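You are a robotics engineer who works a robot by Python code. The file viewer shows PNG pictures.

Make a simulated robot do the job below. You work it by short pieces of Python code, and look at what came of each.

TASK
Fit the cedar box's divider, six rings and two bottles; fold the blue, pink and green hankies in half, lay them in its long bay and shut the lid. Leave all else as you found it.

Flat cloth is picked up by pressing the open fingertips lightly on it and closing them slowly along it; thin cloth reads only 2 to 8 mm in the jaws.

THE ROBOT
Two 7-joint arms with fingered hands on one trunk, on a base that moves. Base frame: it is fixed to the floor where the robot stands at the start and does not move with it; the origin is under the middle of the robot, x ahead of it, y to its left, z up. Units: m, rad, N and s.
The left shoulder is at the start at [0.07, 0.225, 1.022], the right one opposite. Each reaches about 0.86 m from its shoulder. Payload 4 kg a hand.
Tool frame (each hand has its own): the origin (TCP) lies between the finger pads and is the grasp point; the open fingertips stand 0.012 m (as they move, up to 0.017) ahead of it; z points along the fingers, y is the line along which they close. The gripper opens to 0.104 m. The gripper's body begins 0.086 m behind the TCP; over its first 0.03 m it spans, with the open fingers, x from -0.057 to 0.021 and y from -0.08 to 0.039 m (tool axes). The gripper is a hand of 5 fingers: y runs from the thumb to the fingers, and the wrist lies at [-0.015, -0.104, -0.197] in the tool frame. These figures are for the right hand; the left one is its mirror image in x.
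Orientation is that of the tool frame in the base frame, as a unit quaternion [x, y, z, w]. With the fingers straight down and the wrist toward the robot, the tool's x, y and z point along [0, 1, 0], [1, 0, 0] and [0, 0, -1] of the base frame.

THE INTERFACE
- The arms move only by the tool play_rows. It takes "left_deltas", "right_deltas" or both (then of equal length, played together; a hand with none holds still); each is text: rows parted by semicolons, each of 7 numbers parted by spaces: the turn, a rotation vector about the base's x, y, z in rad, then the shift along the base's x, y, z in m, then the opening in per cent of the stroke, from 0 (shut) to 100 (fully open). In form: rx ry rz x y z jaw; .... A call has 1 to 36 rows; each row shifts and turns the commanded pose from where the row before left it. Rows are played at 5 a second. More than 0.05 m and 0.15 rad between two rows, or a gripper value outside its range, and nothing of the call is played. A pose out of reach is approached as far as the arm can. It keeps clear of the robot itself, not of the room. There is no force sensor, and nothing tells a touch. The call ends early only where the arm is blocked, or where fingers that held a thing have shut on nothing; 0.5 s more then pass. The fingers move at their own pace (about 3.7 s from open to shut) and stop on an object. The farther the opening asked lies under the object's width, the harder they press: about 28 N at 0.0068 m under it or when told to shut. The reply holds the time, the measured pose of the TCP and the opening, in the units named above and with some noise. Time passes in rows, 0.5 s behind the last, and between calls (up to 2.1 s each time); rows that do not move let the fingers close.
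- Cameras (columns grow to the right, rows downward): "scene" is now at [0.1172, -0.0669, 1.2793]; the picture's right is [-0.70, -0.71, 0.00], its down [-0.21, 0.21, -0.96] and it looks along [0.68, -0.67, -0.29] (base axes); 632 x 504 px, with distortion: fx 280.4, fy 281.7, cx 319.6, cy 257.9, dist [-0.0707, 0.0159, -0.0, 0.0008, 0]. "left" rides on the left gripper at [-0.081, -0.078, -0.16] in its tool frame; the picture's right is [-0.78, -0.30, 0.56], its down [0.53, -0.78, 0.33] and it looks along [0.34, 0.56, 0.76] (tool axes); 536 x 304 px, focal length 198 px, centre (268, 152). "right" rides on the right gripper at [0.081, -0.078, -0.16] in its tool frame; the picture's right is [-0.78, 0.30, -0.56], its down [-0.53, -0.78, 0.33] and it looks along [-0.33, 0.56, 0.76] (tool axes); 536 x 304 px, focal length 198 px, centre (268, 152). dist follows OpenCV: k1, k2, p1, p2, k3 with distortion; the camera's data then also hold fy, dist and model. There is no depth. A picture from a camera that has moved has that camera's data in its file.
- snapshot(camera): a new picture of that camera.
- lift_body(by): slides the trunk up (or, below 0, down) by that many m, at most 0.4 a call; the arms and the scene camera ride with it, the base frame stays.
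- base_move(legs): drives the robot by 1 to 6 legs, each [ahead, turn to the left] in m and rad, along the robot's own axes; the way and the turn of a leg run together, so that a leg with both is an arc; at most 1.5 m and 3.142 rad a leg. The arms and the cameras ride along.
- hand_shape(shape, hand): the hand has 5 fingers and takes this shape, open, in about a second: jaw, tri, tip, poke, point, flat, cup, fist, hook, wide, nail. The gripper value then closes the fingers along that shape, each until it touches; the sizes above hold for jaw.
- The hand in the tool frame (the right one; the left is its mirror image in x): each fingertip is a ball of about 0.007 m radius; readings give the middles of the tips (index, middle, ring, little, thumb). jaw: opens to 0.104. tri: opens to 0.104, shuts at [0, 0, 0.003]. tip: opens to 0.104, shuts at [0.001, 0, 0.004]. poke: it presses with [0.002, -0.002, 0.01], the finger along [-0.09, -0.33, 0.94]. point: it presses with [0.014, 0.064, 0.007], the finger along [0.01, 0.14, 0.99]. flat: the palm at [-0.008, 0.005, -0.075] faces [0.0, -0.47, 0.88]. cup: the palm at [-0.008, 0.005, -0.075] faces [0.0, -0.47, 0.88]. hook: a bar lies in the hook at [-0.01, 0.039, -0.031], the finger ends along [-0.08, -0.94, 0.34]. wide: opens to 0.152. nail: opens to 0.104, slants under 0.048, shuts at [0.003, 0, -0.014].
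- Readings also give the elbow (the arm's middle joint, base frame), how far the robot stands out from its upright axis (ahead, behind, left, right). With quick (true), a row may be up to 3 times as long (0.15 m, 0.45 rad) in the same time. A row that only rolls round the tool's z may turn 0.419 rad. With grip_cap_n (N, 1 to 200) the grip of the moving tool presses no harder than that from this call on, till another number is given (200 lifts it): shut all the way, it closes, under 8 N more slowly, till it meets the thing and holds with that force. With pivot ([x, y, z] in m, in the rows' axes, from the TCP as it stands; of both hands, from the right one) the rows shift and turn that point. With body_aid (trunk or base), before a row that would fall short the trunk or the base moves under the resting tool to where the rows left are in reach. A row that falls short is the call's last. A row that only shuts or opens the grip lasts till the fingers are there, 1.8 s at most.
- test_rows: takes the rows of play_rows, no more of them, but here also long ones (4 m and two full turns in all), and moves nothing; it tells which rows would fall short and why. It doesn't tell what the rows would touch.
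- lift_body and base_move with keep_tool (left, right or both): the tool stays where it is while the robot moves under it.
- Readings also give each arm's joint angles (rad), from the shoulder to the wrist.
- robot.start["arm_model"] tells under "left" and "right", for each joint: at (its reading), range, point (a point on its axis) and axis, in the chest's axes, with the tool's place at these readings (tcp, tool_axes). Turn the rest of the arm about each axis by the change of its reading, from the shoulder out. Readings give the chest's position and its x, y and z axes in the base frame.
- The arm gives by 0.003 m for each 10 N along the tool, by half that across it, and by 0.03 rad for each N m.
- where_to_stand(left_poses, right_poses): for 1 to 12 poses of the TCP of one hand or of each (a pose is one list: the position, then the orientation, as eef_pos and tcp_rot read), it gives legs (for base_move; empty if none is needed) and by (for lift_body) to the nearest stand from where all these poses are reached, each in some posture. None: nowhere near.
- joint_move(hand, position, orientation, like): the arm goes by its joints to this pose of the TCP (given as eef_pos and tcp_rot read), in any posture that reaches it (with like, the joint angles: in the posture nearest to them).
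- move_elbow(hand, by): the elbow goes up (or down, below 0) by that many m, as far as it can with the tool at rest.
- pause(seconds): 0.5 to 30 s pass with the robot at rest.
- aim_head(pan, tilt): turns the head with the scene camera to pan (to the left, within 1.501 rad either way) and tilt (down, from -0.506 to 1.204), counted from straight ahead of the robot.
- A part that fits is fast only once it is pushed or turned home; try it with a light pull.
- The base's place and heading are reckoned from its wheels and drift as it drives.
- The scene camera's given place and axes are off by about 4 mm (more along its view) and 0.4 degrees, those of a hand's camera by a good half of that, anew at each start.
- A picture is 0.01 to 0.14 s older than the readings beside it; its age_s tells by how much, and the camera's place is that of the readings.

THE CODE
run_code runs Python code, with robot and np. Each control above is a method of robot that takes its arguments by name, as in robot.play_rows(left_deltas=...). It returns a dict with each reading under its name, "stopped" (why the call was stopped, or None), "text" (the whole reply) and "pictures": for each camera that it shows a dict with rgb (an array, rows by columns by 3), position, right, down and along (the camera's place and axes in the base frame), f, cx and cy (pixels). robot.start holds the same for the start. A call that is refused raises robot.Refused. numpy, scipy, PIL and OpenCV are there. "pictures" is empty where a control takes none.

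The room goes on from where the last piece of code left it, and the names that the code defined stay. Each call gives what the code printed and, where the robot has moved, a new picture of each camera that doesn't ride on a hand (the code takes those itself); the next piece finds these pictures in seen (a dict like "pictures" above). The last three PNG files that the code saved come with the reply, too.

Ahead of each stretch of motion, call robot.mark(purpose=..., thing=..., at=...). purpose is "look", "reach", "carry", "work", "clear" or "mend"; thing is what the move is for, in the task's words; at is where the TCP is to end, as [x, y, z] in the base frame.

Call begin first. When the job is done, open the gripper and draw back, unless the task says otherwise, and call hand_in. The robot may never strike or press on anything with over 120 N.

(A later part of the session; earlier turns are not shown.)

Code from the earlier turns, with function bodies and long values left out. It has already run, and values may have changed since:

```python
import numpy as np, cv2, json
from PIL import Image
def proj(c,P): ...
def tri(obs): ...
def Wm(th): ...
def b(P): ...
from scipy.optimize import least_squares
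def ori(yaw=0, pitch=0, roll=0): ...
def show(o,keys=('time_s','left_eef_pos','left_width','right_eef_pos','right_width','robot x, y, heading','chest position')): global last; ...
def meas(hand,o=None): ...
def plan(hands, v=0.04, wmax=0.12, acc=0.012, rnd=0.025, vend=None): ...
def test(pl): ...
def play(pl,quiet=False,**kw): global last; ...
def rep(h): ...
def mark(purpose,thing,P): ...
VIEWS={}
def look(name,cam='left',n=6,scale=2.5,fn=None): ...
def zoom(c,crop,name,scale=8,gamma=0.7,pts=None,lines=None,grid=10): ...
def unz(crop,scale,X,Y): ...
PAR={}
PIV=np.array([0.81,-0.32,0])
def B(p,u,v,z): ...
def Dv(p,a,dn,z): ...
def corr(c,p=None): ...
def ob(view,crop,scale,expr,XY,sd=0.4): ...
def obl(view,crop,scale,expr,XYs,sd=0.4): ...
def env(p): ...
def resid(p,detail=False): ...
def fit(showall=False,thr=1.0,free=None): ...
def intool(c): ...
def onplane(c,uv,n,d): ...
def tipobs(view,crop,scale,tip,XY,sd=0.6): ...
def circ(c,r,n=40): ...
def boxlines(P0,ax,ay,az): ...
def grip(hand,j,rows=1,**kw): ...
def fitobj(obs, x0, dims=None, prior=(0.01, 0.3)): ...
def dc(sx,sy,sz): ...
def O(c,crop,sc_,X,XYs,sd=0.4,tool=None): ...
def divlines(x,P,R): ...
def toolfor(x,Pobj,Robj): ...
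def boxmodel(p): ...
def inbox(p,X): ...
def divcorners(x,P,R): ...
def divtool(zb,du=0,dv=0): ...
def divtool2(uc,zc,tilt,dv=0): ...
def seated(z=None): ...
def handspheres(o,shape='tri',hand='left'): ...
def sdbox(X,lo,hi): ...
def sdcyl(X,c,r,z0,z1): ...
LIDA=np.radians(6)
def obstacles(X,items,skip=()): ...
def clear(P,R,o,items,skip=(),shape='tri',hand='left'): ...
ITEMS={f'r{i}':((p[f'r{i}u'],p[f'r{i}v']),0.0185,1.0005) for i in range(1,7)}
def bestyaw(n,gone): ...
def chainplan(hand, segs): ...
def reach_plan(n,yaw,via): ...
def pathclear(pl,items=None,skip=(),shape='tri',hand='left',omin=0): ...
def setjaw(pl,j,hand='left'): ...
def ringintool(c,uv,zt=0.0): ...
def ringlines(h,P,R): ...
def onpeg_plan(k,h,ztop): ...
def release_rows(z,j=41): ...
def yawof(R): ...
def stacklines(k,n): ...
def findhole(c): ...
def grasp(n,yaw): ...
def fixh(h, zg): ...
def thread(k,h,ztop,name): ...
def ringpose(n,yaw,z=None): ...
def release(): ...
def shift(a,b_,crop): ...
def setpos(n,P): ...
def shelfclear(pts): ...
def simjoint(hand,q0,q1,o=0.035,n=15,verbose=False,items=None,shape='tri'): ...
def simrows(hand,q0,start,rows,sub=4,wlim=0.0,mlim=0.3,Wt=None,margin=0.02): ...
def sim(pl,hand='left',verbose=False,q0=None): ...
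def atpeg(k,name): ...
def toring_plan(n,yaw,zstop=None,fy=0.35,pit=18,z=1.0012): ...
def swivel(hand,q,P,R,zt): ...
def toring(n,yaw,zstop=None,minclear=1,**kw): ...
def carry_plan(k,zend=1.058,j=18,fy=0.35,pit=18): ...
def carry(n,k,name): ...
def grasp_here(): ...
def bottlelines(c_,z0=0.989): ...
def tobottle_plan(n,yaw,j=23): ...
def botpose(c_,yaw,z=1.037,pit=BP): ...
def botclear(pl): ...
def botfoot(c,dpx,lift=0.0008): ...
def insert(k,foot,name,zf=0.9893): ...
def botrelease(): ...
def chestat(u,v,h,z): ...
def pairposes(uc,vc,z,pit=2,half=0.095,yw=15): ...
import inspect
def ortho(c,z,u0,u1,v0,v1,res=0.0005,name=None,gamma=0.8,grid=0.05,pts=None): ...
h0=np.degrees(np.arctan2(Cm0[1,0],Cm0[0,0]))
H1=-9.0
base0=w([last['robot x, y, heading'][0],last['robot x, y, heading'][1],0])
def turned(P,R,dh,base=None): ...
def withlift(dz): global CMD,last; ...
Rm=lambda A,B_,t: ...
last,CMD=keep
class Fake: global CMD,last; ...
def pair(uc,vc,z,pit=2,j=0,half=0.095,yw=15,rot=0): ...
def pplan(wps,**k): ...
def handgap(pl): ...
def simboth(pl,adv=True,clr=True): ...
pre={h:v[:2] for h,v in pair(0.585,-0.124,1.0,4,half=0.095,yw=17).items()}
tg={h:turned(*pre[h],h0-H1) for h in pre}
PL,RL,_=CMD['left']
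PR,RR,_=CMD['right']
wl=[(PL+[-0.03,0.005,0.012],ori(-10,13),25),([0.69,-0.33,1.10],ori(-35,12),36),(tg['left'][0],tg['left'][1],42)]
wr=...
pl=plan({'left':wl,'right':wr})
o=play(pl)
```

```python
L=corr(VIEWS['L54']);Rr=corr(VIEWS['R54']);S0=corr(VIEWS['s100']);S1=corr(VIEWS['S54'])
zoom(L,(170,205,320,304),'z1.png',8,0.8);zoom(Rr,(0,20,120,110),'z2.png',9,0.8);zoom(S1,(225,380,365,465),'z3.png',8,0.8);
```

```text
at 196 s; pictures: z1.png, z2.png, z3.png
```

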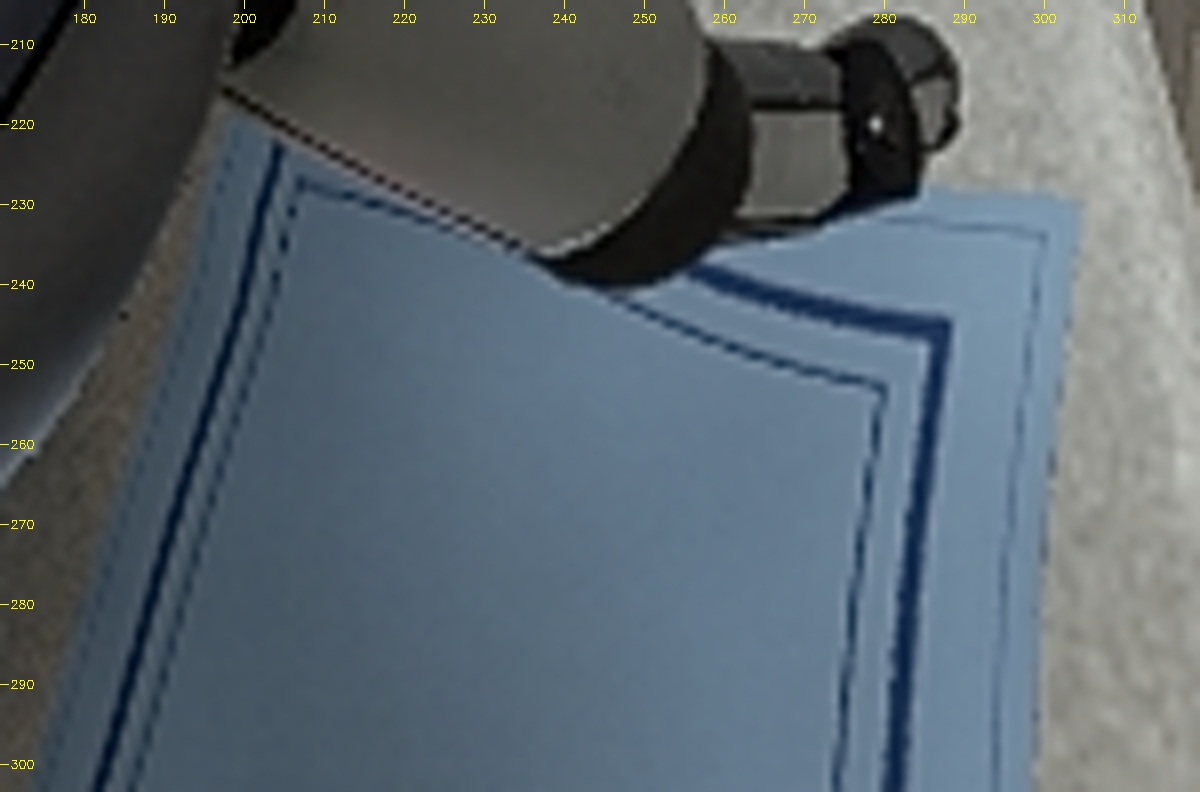

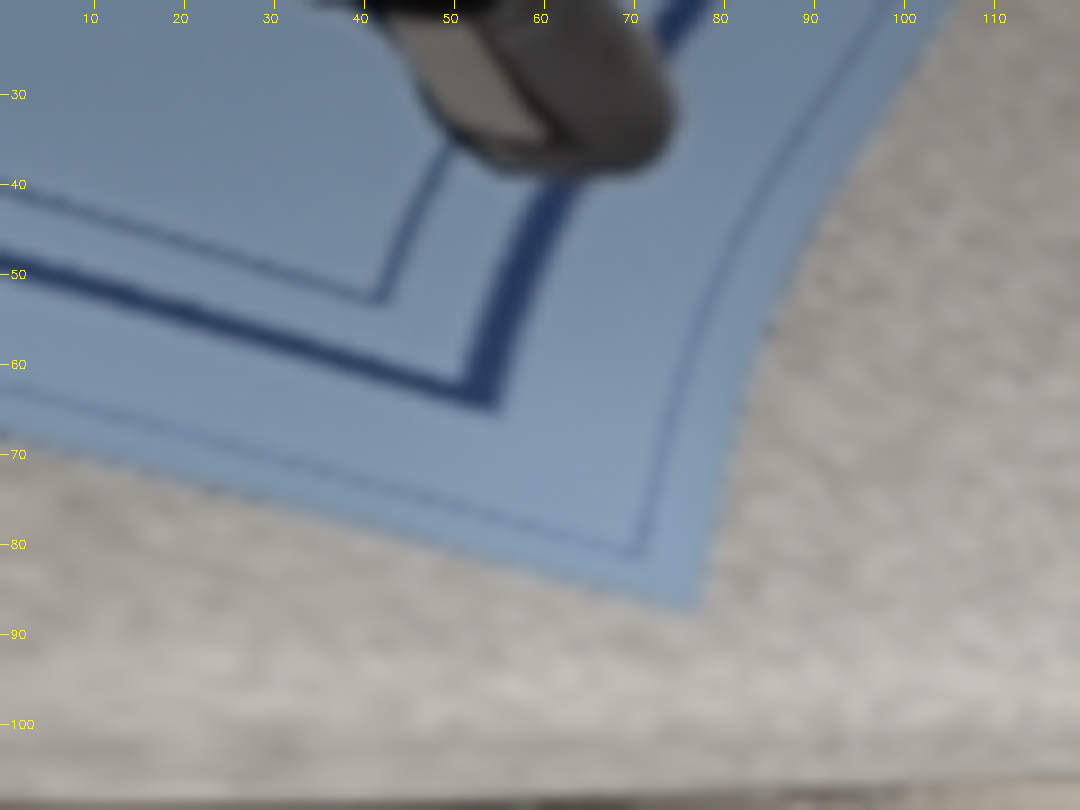

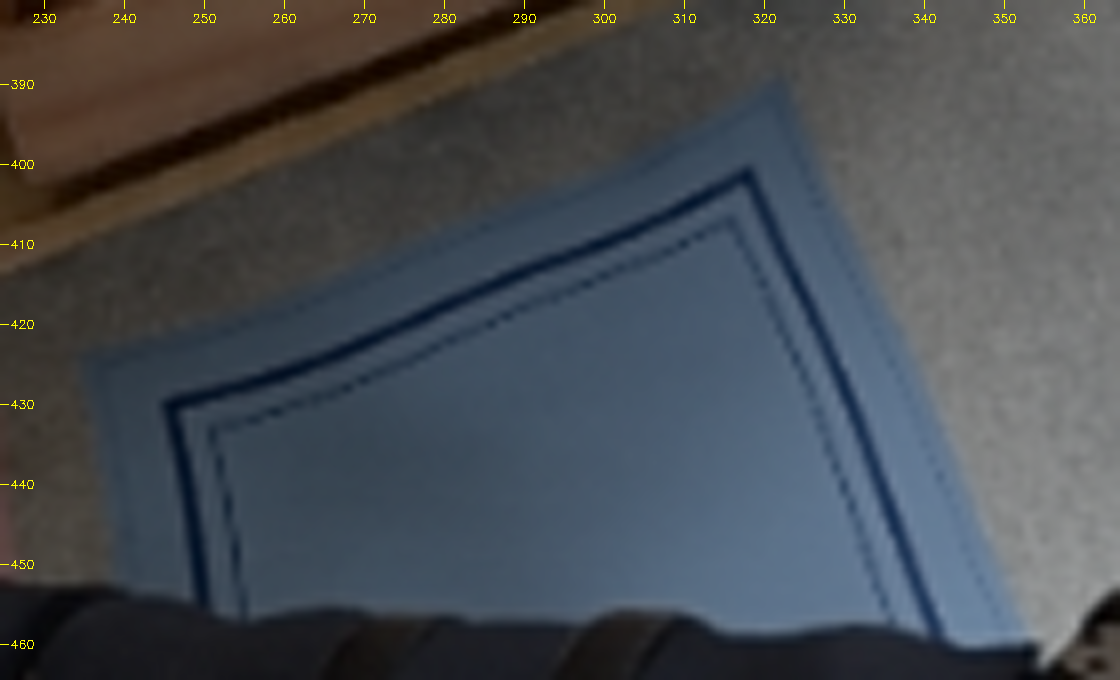

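```python
uL=lambda X,Y:(L,*unz((170,205),8,X,Y));uR=lambda X,Y:(Rr,*unz((0,20),9,X,Y));u0=lambda X,Y:(S0,*unz((225,370),7,X,Y));u1=lambda X,Y:(S1,*unz((225,380),8,X,Y))
pts={'NR thick':[uL(938,330),uR(482,398),u0(908,719)],'NR thin':[uL(881,387),uR(381,299),u0(857,704)],'NR hem':[uL(1044,238),uR(638,553),u0(997,748)],'NR corner':[uL(1082,201),uR(700,614),u0(1025,759)],'FR thin':[uL(300,183),u0(639,193),u1(731,217)]}
for k,v in pts.items():
    print(k,tri(v),tri([v[0],v[-1]])[0],tri(v[:2])[0])
```

```text
NR thick (array([ 0.4876, -0.2165,  0.8836]), [0.0015, 0.0005, 0.0012]) [ 0.4884 -0.2169  0.8812] [ 0.4845 -0.218   0.8887]
NR thin (array([ 0.4979, -0.2049,  0.8836]), [0.0016, 0.0007, 0.0015]) [ 0.4989 -0.2052  0.8806] [ 0.4936 -0.207   0.8903]
NR hem (array([ 0.4685, -0.2355,  0.8857]), [0.0011, 0.0005, 0.0008]) [ 0.4694 -0.236   0.8826] [ 0.4656 -0.2365  0.8907]
NR corner (array([ 0.4631, -0.2423,  0.8834]), [0.0014, 0.0006, 0.0011]) [ 0.4641 -0.243   0.8797] [ 0.46   -0.2434  0.889 ]
FR thin (array([ 0.6751, -0.2147,  0.8816]), [0.0004, 0.0006, 0.0002]) [ 0.6755 -0.2149  0.8816] [ 0.6748 -0.2147  0.8818]
at 196 s; pictures: none, as the robot has not moved
```

```python
mark('reach','blue hanky',pre['left'][0])
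o=robot.base_move(legs=[[0,float(np.radians(H1-h0))]]);show(o)
o=robot.aim_head(pan=0.0,tilt=0.95);show(o)
for h in CMD: CMD[h][0],CMD[h][1]=meas(h);rep(h)
s=look('S55','scene',12);c=look('L55','left',6);r=look('R55','right',6)
```

```text
stopped: None {'time_s': 198.3, 'left_eef_pos': [0.5459, -0.2159, 0.9993], 'left_width': 0.0416, 'right_eef_pos': [0.4849, -0.3948, 0.9994], 'right_width': 0.0432, 'robot x, y, heading': [0.1984, -0.0343, -0.485], 'chest position': [0.2007, -0.0379, 1.4007]}
stopped: None {'time_s': 199.6, 'left_eef_pos': [0.5456, -0.216, 0.9994], 'left_width': 0.0416, 'right_eef_pos': [0.4846, -0.3951, 0.9994], 'right_width': 0.0432, 'robot x, y, heading': [0.1984, -0.0343, -0.485], 'chest position': [0.2004, -0.0381, 1.4007]}
t=199.6 left: P [ 0.5856 -0.0368  0.9994] err mm [0. 0. 0.] rot err deg [0. 0. 0.] w 0.0416 elbow [0.43  0.308 1.102] q [0.316, 0.335, -1.121, 2.114, -0.175, -1.56, 1.019] chest z 1.4007
t=199.6 right: P [ 0.583  -0.226   0.9994] err mm [0. 0. 0.] rot err deg [0. 0. 0.] w 0.0432 elbow [ 0.192 -0.387  1.126] q [-0.108, 0.606, -0.305, 2.197, 0.459, -1.122, 0.138] chest z 1.4007
at 200 s; pictures: scene, S55.png, L55.png, R55.png
```

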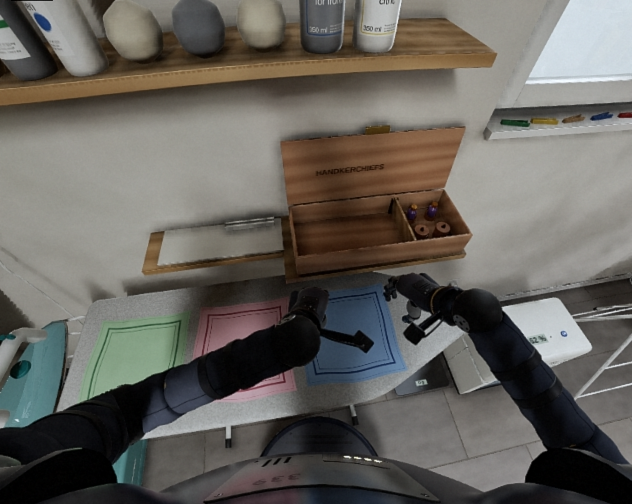

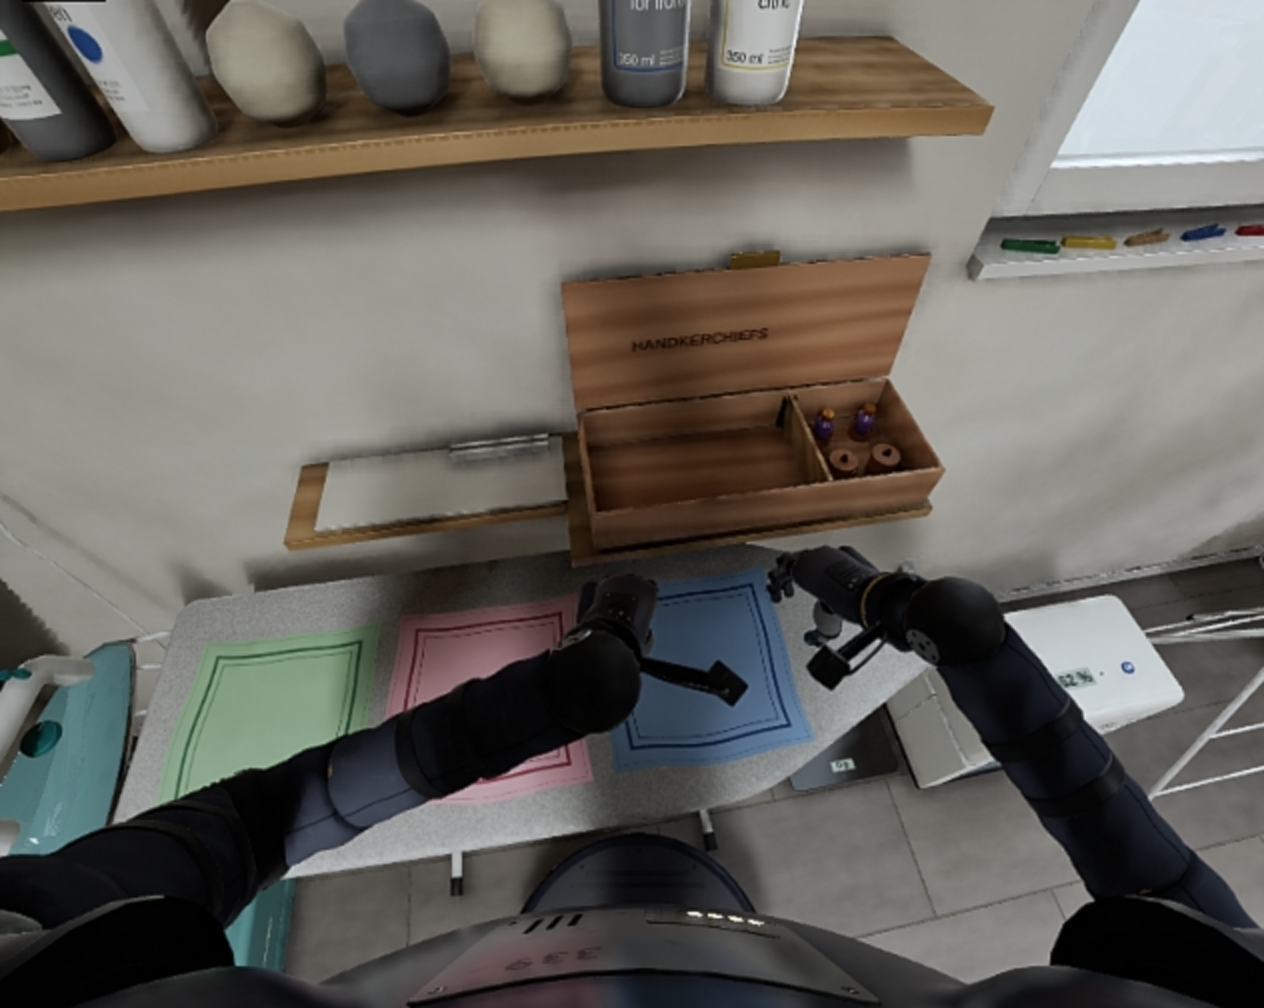

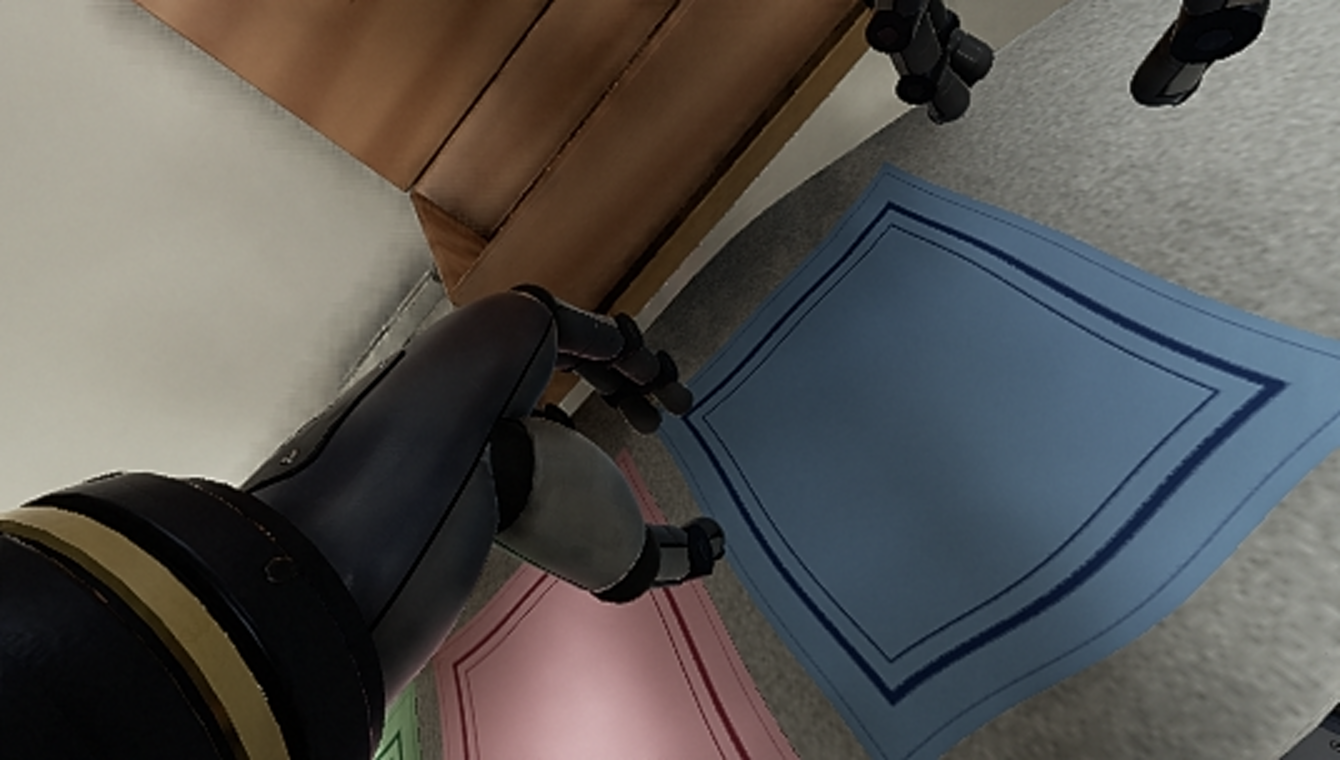

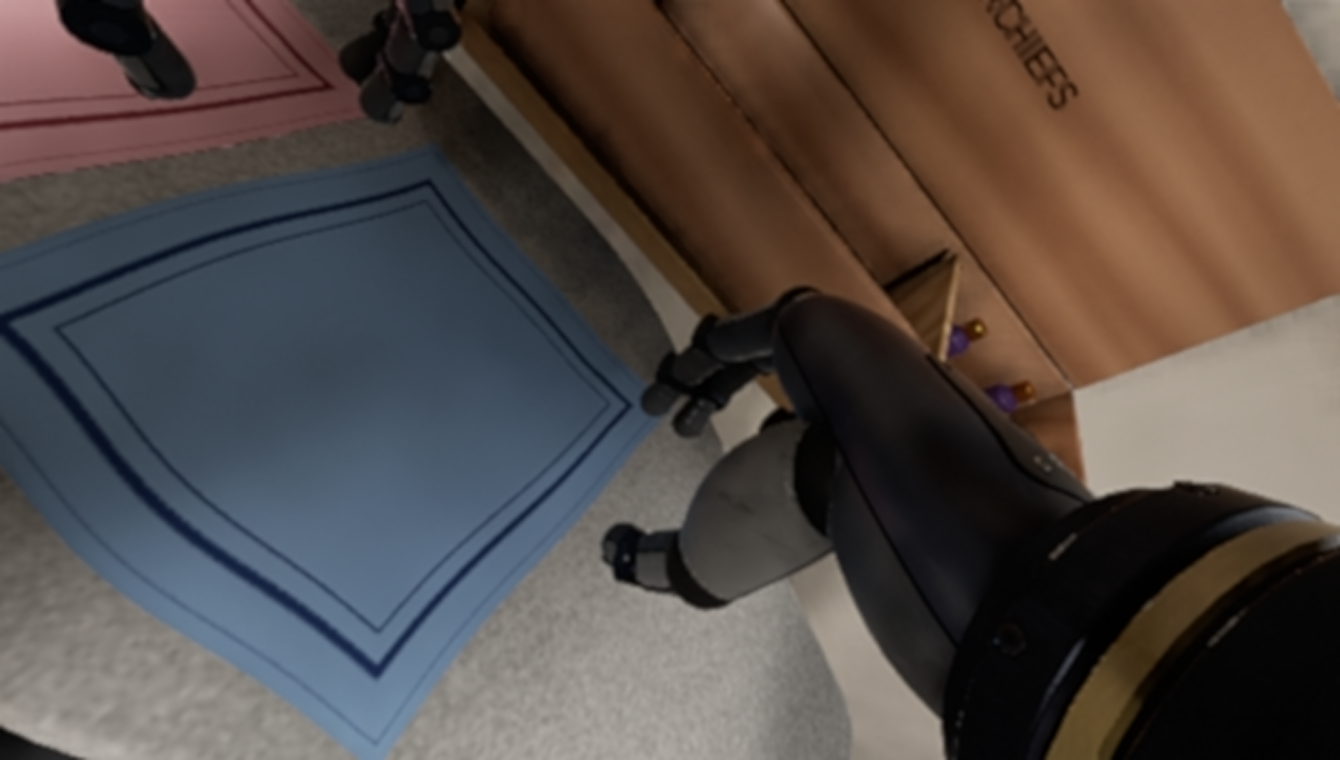

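```python
S=corr(VIEWS['S55']);L=corr(VIEWS['L55']);Rr=corr(VIEWS['R55'])
zoom(S,(270,115,485,295),'z1.png',6,0.7,lines=boxmodel(PAR));
ims=[ortho(c_,0.882,0.43,0.75,-0.29,0.04,0.0006,f'o{i}.png') for i,c_ in enumerate((S,L,Rr))]
Image.fromarray(np.hstack([np.array(Image.open(f'o{i}.png')) for i in range(3)])).save('oo.png')
zoom(L,(40,0,400,180),'z2.png',3.6,0.7,lines=boxmodel(PAR));
zoom(S,(270,115,485,295),'z1.png',6,0.7,lines=boxmodel(PAR));
```

```text
at 200 s; pictures: oo.png, z2.png, z1.png
```

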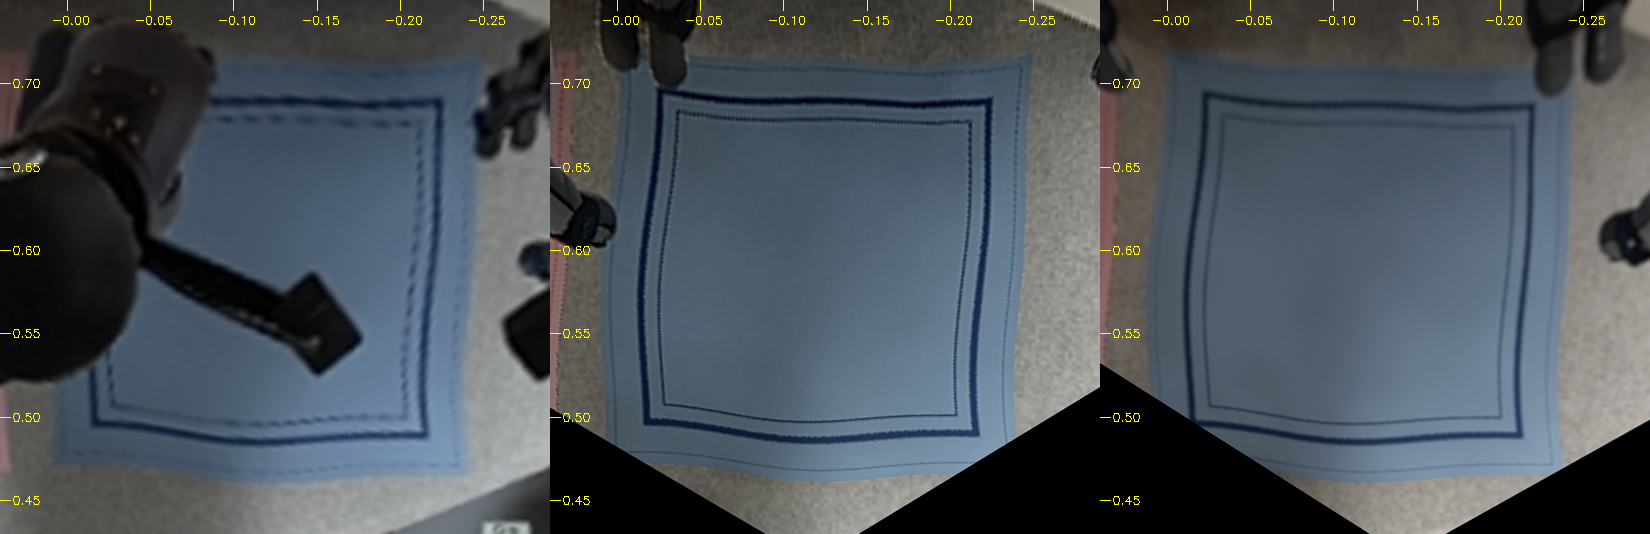

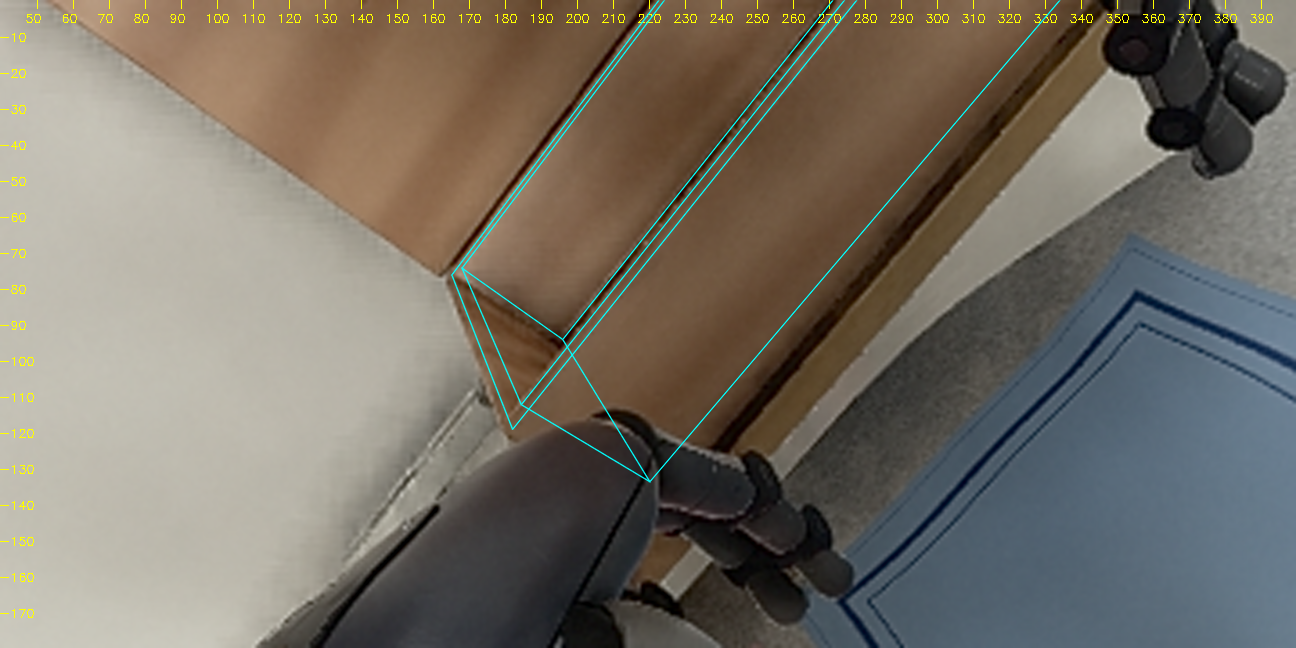

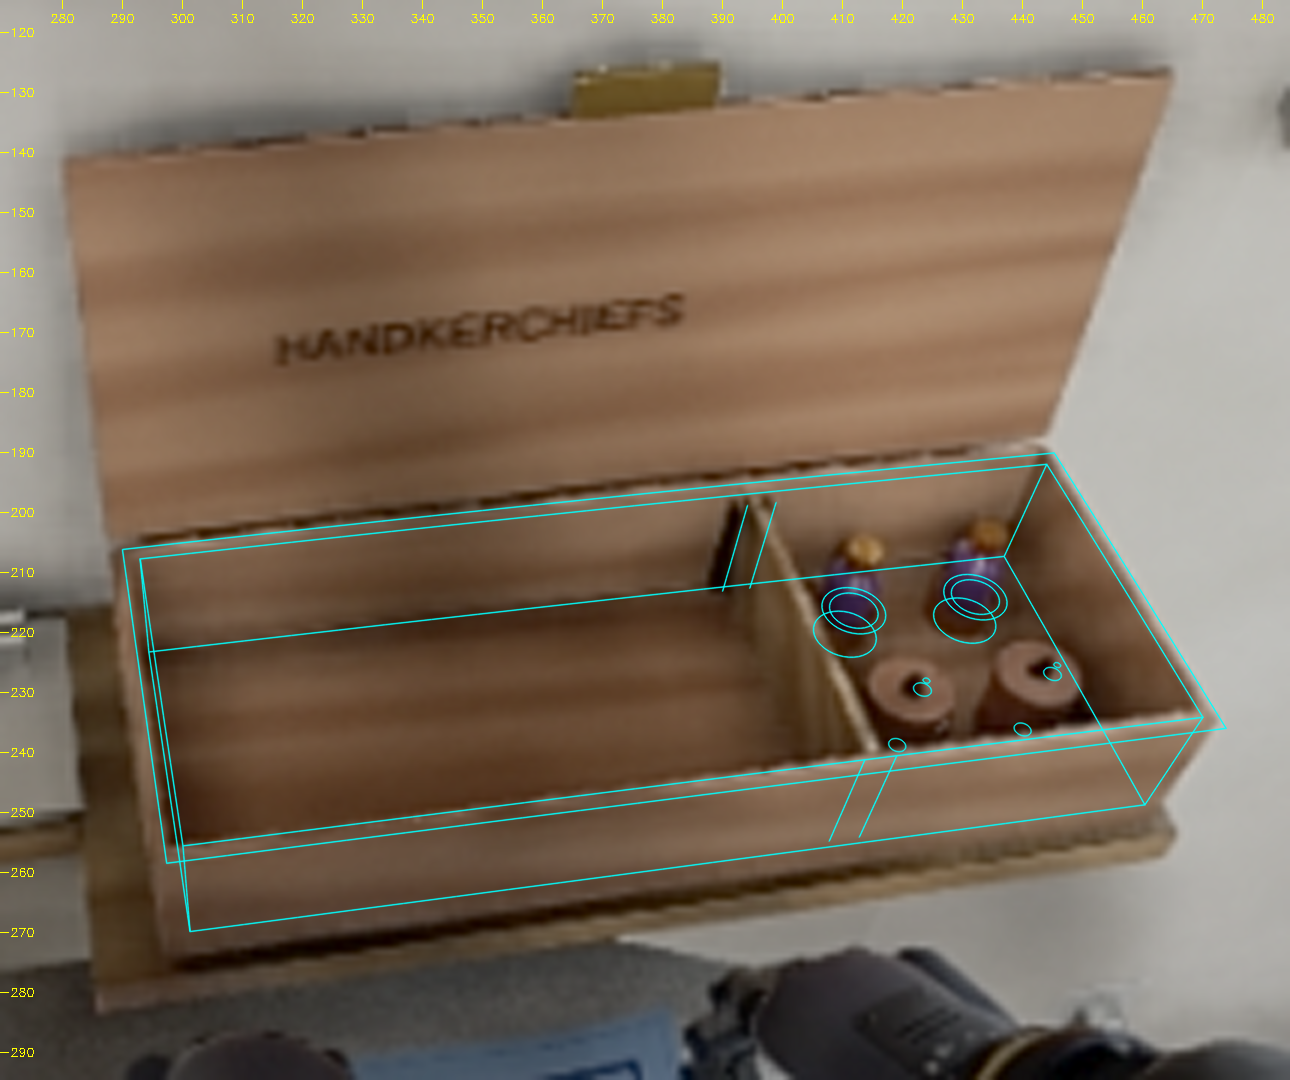

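```python
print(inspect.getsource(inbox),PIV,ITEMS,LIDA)
PAR0=dict(PAR);PAR['ou']=0.;PAR['ov']=0.
def B(p,u,v,z): return PIV+Wm(p['psi'])@(np.array([u,v,z])-PIV)+[p['ou'],p['ov'],0]
def inbox(p,X): return (np.array(X)-[p['ou'],p['ov'],0]-PIV)@Wm(p['psi'])+PIV
def corners(p):
    t=p['t'];return {'FL':B(p,p['uf']-t,p['vl']+t,p['zr']),'BL':B(p,p['ub']+t,p['vl']+t,p['zr']),'FR':B(p,p['uf']-t,p['vr']-t,p['zr']),'BR':B(p,p['ub']+t,p['vr']-t,p['zr']),'p1':B(p,p['up'],p['vp1'],p['zp']-.004),'p2':B(p,p['up'],p['vp2'],p['zp']-.004)}
def relocate(obs,base):
    def mk(x):
        p=dict(PAR0);p['psi']=PAR0['psi']+x[0];d=Wm(x[0])@(PIV-base)-(PIV-base);p['ou']=d[0]+x[1];p['ov']=d[1]+x[2];return p
    def f(x):
        C=corners(mk(x));return np.r_[np.concatenate([(proj(c,C[k])[0]-uv)*wt for c,k,uv,wt in obs]),x[1:]/0.002]
    r=least_squares(f,[0,0,0]);print('dpsi deg',np.degrees(r.x[0]),r.x[1:],np.round(r.fun,2));return mk(r.x)
zl=lambda X,Y:np.array(unz((40,0),3.6,X,Y));zs=lambda X,Y:np.array(unz((270,115),6,X,Y))
obs=[(L,'FL',zl(510,440),1.5),(L,'BL',zl(446,280),1.5),(S,'FR',zs(1216,722),1),(S,'BR',zs(1042,441),1),(S,'FL',zs(160,857),1),(S,'BL',zs(114,545),1),(S,'p1',zs(916,682),1),(S,'p2',zs(1043,667),1)]
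PAR=relocate(obs,base0);print(PAR['ou'],PAR['ov'],PAR['psi'])
print('bay centre',B(PAR,(PAR['uf']+PAR['ub'])/2,(-0.3135+PAR['vl'])/2,PAR['zf']))
def hanky(c,z,u0,u1,v0,v1,col,res=0.0005,name=None):
    im=ortho(c,z,u0,u1,v0,v1,res,None,1.0).astype(float)
    r,g,b_=im.transpose(2,0,1);s=im.sum(2)+1
    m={'blue':(b_-r)/s>0.045,'pink':(r-g)/s>0.045,'green':(2*g-r-b_)/s>0.06}[col]
    m=cv2.morphologyEx(m.astype(np.uint8),cv2.MORPH_CLOSE,np.ones((9,9)));m=cv2.morphologyEx(m,cv2.MORPH_OPEN,np.ones((7,7)))
    us=np.arange(u1,u0,-res);vs=np.arange(v1,v0,-res)
    if name: Image.fromarray(np.uint8(im*0.7+m[...,None]*60)).save(name)
    return m,us,vs
for c_ in (L,Rr):
    m,us,vs=hanky(c_,0.882,0.43,0.75,-0.29,0.025,'blue')
    print(c_['cam'])
    for v in (-0.02,-0.03,-0.06,-0.12,-0.18,-0.205,-0.215):
        i=np.abs(vs-v).argmin();x=us[m[:,i]>0];print(' v',v,round(x.min(),4),round(x.max(),4),round((x.min()+x.max())/2,4))
    for u in (0.5,0.59,0.68):
        i=np.abs(us-u).argmin();x=vs[m[i]>0];print(' u',u,round(x.min(),4),round(x.max(),4),round((x.min()+x.max())/2,4))
zoom(S,(270,115,485,295),'z1.png',6,0.7,lines=boxmodel(PAR));
```

```text
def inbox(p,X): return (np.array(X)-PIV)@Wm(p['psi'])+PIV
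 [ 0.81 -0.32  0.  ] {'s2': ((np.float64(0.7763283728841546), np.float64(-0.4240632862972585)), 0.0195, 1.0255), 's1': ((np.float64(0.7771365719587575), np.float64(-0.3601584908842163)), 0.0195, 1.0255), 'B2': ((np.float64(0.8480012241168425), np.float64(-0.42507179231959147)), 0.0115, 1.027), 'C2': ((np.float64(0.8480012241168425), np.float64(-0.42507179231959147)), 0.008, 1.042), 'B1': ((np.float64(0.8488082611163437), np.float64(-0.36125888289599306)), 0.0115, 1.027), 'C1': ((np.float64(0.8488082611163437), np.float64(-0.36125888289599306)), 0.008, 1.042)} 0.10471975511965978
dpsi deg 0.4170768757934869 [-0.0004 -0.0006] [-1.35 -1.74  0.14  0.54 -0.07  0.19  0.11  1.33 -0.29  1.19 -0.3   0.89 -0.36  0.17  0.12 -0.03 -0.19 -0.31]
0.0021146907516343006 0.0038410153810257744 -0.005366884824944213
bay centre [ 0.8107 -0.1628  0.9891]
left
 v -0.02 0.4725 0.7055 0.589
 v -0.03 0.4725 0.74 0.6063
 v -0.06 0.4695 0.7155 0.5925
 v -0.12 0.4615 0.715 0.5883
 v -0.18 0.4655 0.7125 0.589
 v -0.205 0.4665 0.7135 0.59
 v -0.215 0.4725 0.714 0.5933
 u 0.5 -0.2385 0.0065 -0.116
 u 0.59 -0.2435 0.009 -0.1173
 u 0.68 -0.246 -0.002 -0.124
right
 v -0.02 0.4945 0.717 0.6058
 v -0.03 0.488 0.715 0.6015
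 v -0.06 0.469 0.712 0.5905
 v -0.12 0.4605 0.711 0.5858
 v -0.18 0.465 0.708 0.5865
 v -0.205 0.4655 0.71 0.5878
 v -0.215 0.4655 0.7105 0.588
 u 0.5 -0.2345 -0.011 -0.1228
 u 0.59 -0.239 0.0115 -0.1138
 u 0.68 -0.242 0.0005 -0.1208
at 200 s; pictures: z1.png
```

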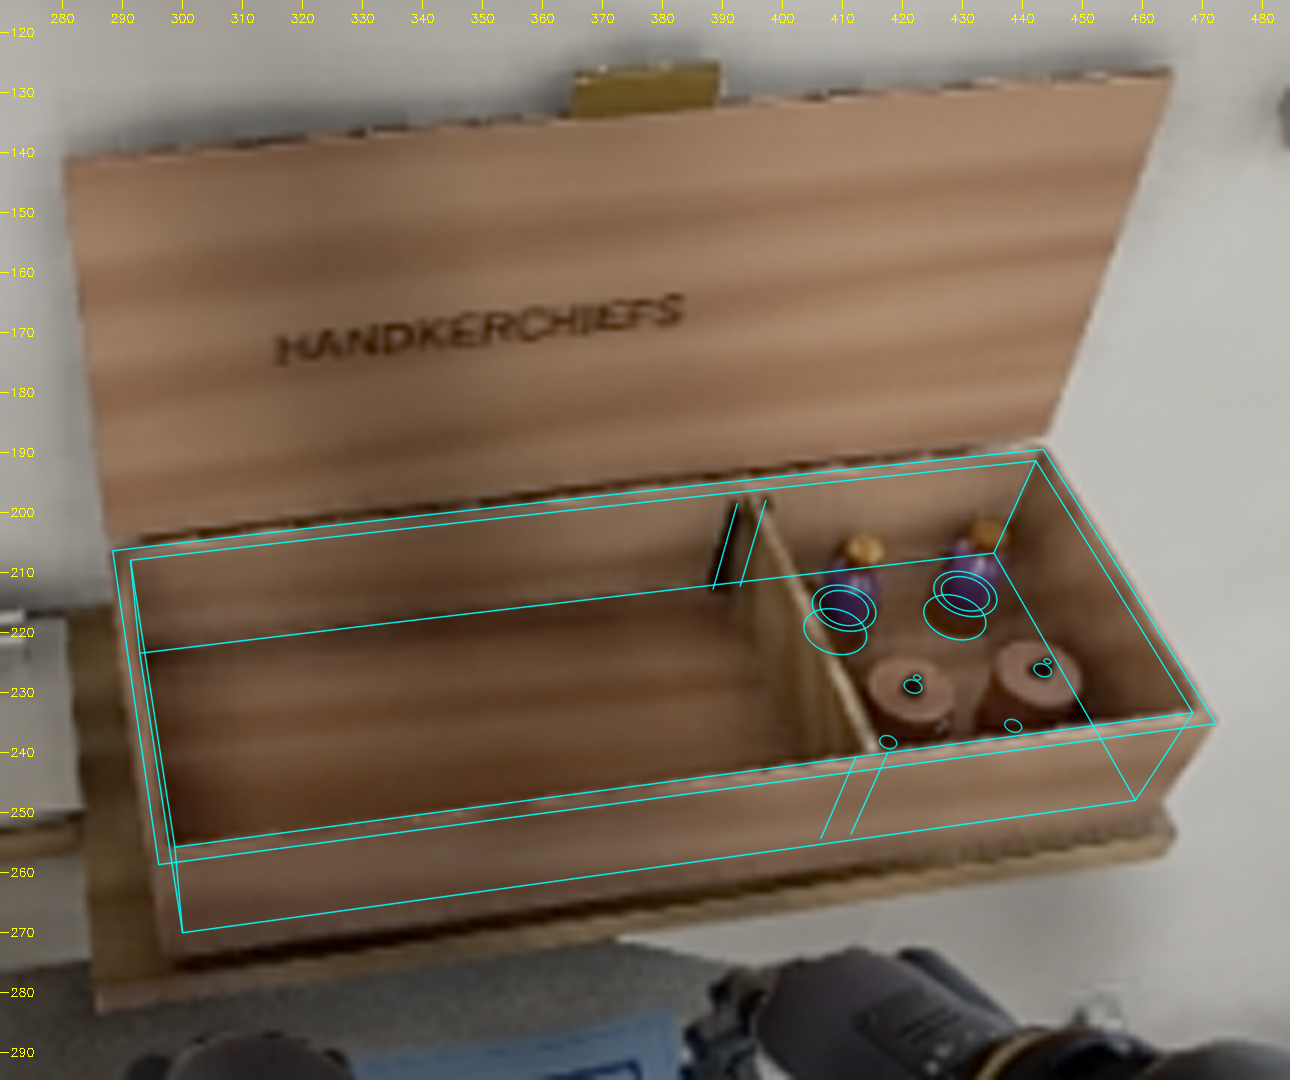

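```python
ITEMS={'s2':(tuple(B(PAR,PAR['up'],PAR['vp2'],0)[:2]),0.0195,1.0255),'s1':(tuple(B(PAR,PAR['up'],PAR['vp1'],0)[:2]),0.0195,1.0255),'C1':(tuple(B(PAR,PAR['us'],PAR['vs1'],0)[:2]),0.0115,1.045),'C2':(tuple(B(PAR,PAR['us'],PAR['vs2'],0)[:2]),0.0115,1.045)}
def clr2(pp,o):
    out=[]
    for h in pp:
        S_=handspheres(o,'tri',h);X=S_[:,:3]@pp[h][1].T+pp[h][0]
        D={k:round((v-S_[:,3]).min()*1000) for k,v in obstacles(X,ITEMS).items()};D['floor']=round((X[:,2]-S_[:,3]-PAR['zf']).min()*1000)
        out.append(sorted(D.items(),key=lambda x:x[1])[:4])
    return out
for half,yw in ((0.095,15),(0.09,18),(0.085,20)):
  for pit in (10,25,35):
    for u,z in ((0.855,1.015),(0.86,1.03)):
        pp=pair(u,-0.163,z,pit,0,half,yw);print(half,yw,pit,u,z,clr2(pp,0.02),handgap({h:[pp[h]] for h in pp}))
  pp=pair(0.59,-0.12,0.89,2,40,half,yw);print(' gap at pinch',handgap({h:[pp[h]] for h in pp}))
```

```text
0.095 15 10 0.855 1.015 [[('back', -8), ('lid', 0), ('left', 4), ('floor', 14)], [('back', -8), ('lid', -1), ('divider', 5), ('floor', 14)]] 0.036
0.095 15 10 0.86 1.03 [[('back', -7), ('lid', -4), ('left', 15), ('wall', 29)], [('back', -8), ('lid', -5), ('divider', 17), ('wall', 28)]] 0.036
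0.095 15 25 0.855 1.015 [[('left', 0), ('back', 4), ('floor', 9), ('lid', 11)], [('divider', 1), ('back', 3), ('floor', 9), ('lid', 10)]] 0.055
0.095 15 25 0.86 1.03 [[('back', 0), ('lid', 7), ('left', 10), ('floor', 24)], [('back', -1), ('lid', 6), ('divider', 12), ('floor', 24)]] 0.055
0.095 15 35 0.855 1.015 [[('left', -2), ('front', 7), ('floor', 7), ('back', 9)], [('divider', -2), ('front', 7), ('floor', 7), ('back', 8)]] 0.064
0.095 15 35 0.86 1.03 [[('back', 4), ('left', 6), ('lid', 11), ('front', 22)], [('back', 3), ('divider', 8), ('lid', 10), ('front', 22)]] 0.064
 gap at pinch 0.025
0.09 18 10 0.855 1.015 [[('back', -8), ('lid', 0), ('left', 8), ('floor', 14)], [('back', -8), ('lid', -1), ('divider', 10), ('floor', 14)]] 0.04
0.09 18 10 0.86 1.03 [[('back', -7), ('lid', -4), ('left', 18), ('wall', 29)], [('back', -8), ('lid', -5), ('divider', 20), ('wall', 28)]] 0.04
0.09 18 25 0.855 1.015 [[('back', 4), ('left', 4), ('floor', 9), ('lid', 11)], [('back', 3), ('divider', 5), ('floor', 9), ('lid', 10)]] 0.062
0.09 18 25 0.86 1.03 [[('back', 0), ('lid', 7), ('left', 13), ('floor', 24)], [('back', -1), ('lid', 6), ('divider', 15), ('floor', 24)]] 0.062
0.09 18 35 0.855 1.015 [[('left', 2), ('front', 7), ('floor', 7), ('back', 9)], [('divider', 3), ('front', 7), ('floor', 7), ('back', 8)]] 0.074
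0.09 18 35 0.86 1.03 [[('back', 4), ('left', 8), ('lid', 11), ('front', 22)], [('back', 3), ('divider', 10), ('lid', 10), ('front', 22)]] 0.074
 gap at pinch 0.026
0.085 20 10 0.855 1.015 [[('back', -7), ('lid', 0), ('left', 13), ('floor', 14)], [('back', -8), ('lid', -1), ('floor', 14), ('divider', 15)]] 0.04
0.085 20 10 0.86 1.03 [[('back', -7), ('lid', -4), ('left', 21), ('wall', 29)], [('back', -8), ('lid', -4), ('divider', 23), ('wall', 28)]] 0.04
0.085 20 25 0.855 1.015 [[('back', 3), ('left', 9), ('floor', 9), ('lid', 11)], [('back', 3), ('floor', 9), ('divider', 10), ('lid', 10)]] 0.064
0.085 20 25 0.86 1.03 [[('back', 0), ('lid', 7), ('left', 16), ('floor', 24)], [('back', -1), ('lid', 6), ('divider', 18), ('floor', 24)]] 0.064
0.085 20 35 0.855 1.015 [[('front', 7), ('left', 7), ('floor', 7), ('back', 8)], [('front', 7), ('divider', 7), ('floor', 7), ('back', 8)]] 0.077
0.085 20 35 0.86 1.03 [[('back', 4), ('left', 11), ('lid', 11), ('front', 22)], [('back', 3), ('lid', 10), ('divider', 13), ('front', 22)]] 0.077
 gap at pinch 0.024
at 200 s; pictures: none, as the robot has not moved
```

```python
HALF,YW=0.09,18
def hp(uc,vc,z,pit=2,j=0,rot=0,half=None,yw=None): return pair(uc,vc,z,pit,j,half or HALF,yw or YW,rot)
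G=(0.5922,-0.117);ROT=-1.6
pl=pplan([hp(*G,0.94,2,42,ROT),hp(*G,0.8925,2,42,ROT)],v=0.03,vend=0.003)
print([round(r[0][2],4) for r in pl['left']]);test(pl)
mark('reach','blue hanky',pl['left'][-1][0])
o=play(pl,grip_cap_n=15)
for h in CMD: print(last[h+'_fingertips'])
c=look('L56','left',6);r=look('R56','right',6)
```

```text
[np.float64(0.9878), np.float64(0.9683), np.float64(0.9501), np.float64(0.9341), np.float64(0.9206), np.float64(0.9096), np.float64(0.9012), np.float64(0.8955), np.float64(0.8925)]
9 rows: every row is in reach
left fingertips at the last pose, as now bent (base frame): [[0.574, -0.234, 0.889], [0.586, -0.22, 0.89], [0.565, -0.184, 0.948], [0.571, -0.175, 0.954], [0.535, -0.191, 0.889]]
right fingertips at the last pose, as now bent (base frame): [[0.526, -0.371, 0.89], [0.526, -0.389, 0.89], [0.487, -0.404, 0.947], [0.486, -0.416, 0.954], [0.467, -0.378, 0.889]]
t=201.9 left: P [ 0.5944 -0.0272  0.8929] err mm [-0.3 -0.1  0.4] rot err deg [-0.2 -0.2 -0. ] w 0.042 elbow [0.412 0.324 1.099] q [0.251, 0.377, -1.15, 1.833, -0.209, -1.225, 1.084] chest z 1.4006
t=201.9 right: P [ 0.5891 -0.2068  0.8931] err mm [-0.6  0.2  0.6] rot err deg [ 0.   0.1 -0. ] w 0.0432 elbow [ 0.193 -0.351  1.105] q [-0.113, 0.489, -0.424, 1.895, 0.34, -0.894, 0.079] chest z 1.4006
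[[-0.0091, 0.0277, 0.0049], [0.0088, 0.0292, 0.0042], [0.0255, -0.0067, -0.056], [0.0364, -0.0076, -0.0616], [0.001, -0.0286, 0.0032]]
[[0.009, 0.0282, 0.0041], [-0.009, 0.0295, 0.0043], [-0.0252, -0.0075, -0.0543], [-0.0369, -0.0081, -0.0622], [-0.0007, -0.0299, 0.0024]]
at 202 s; pictures: scene, L56.png, R56.png
```

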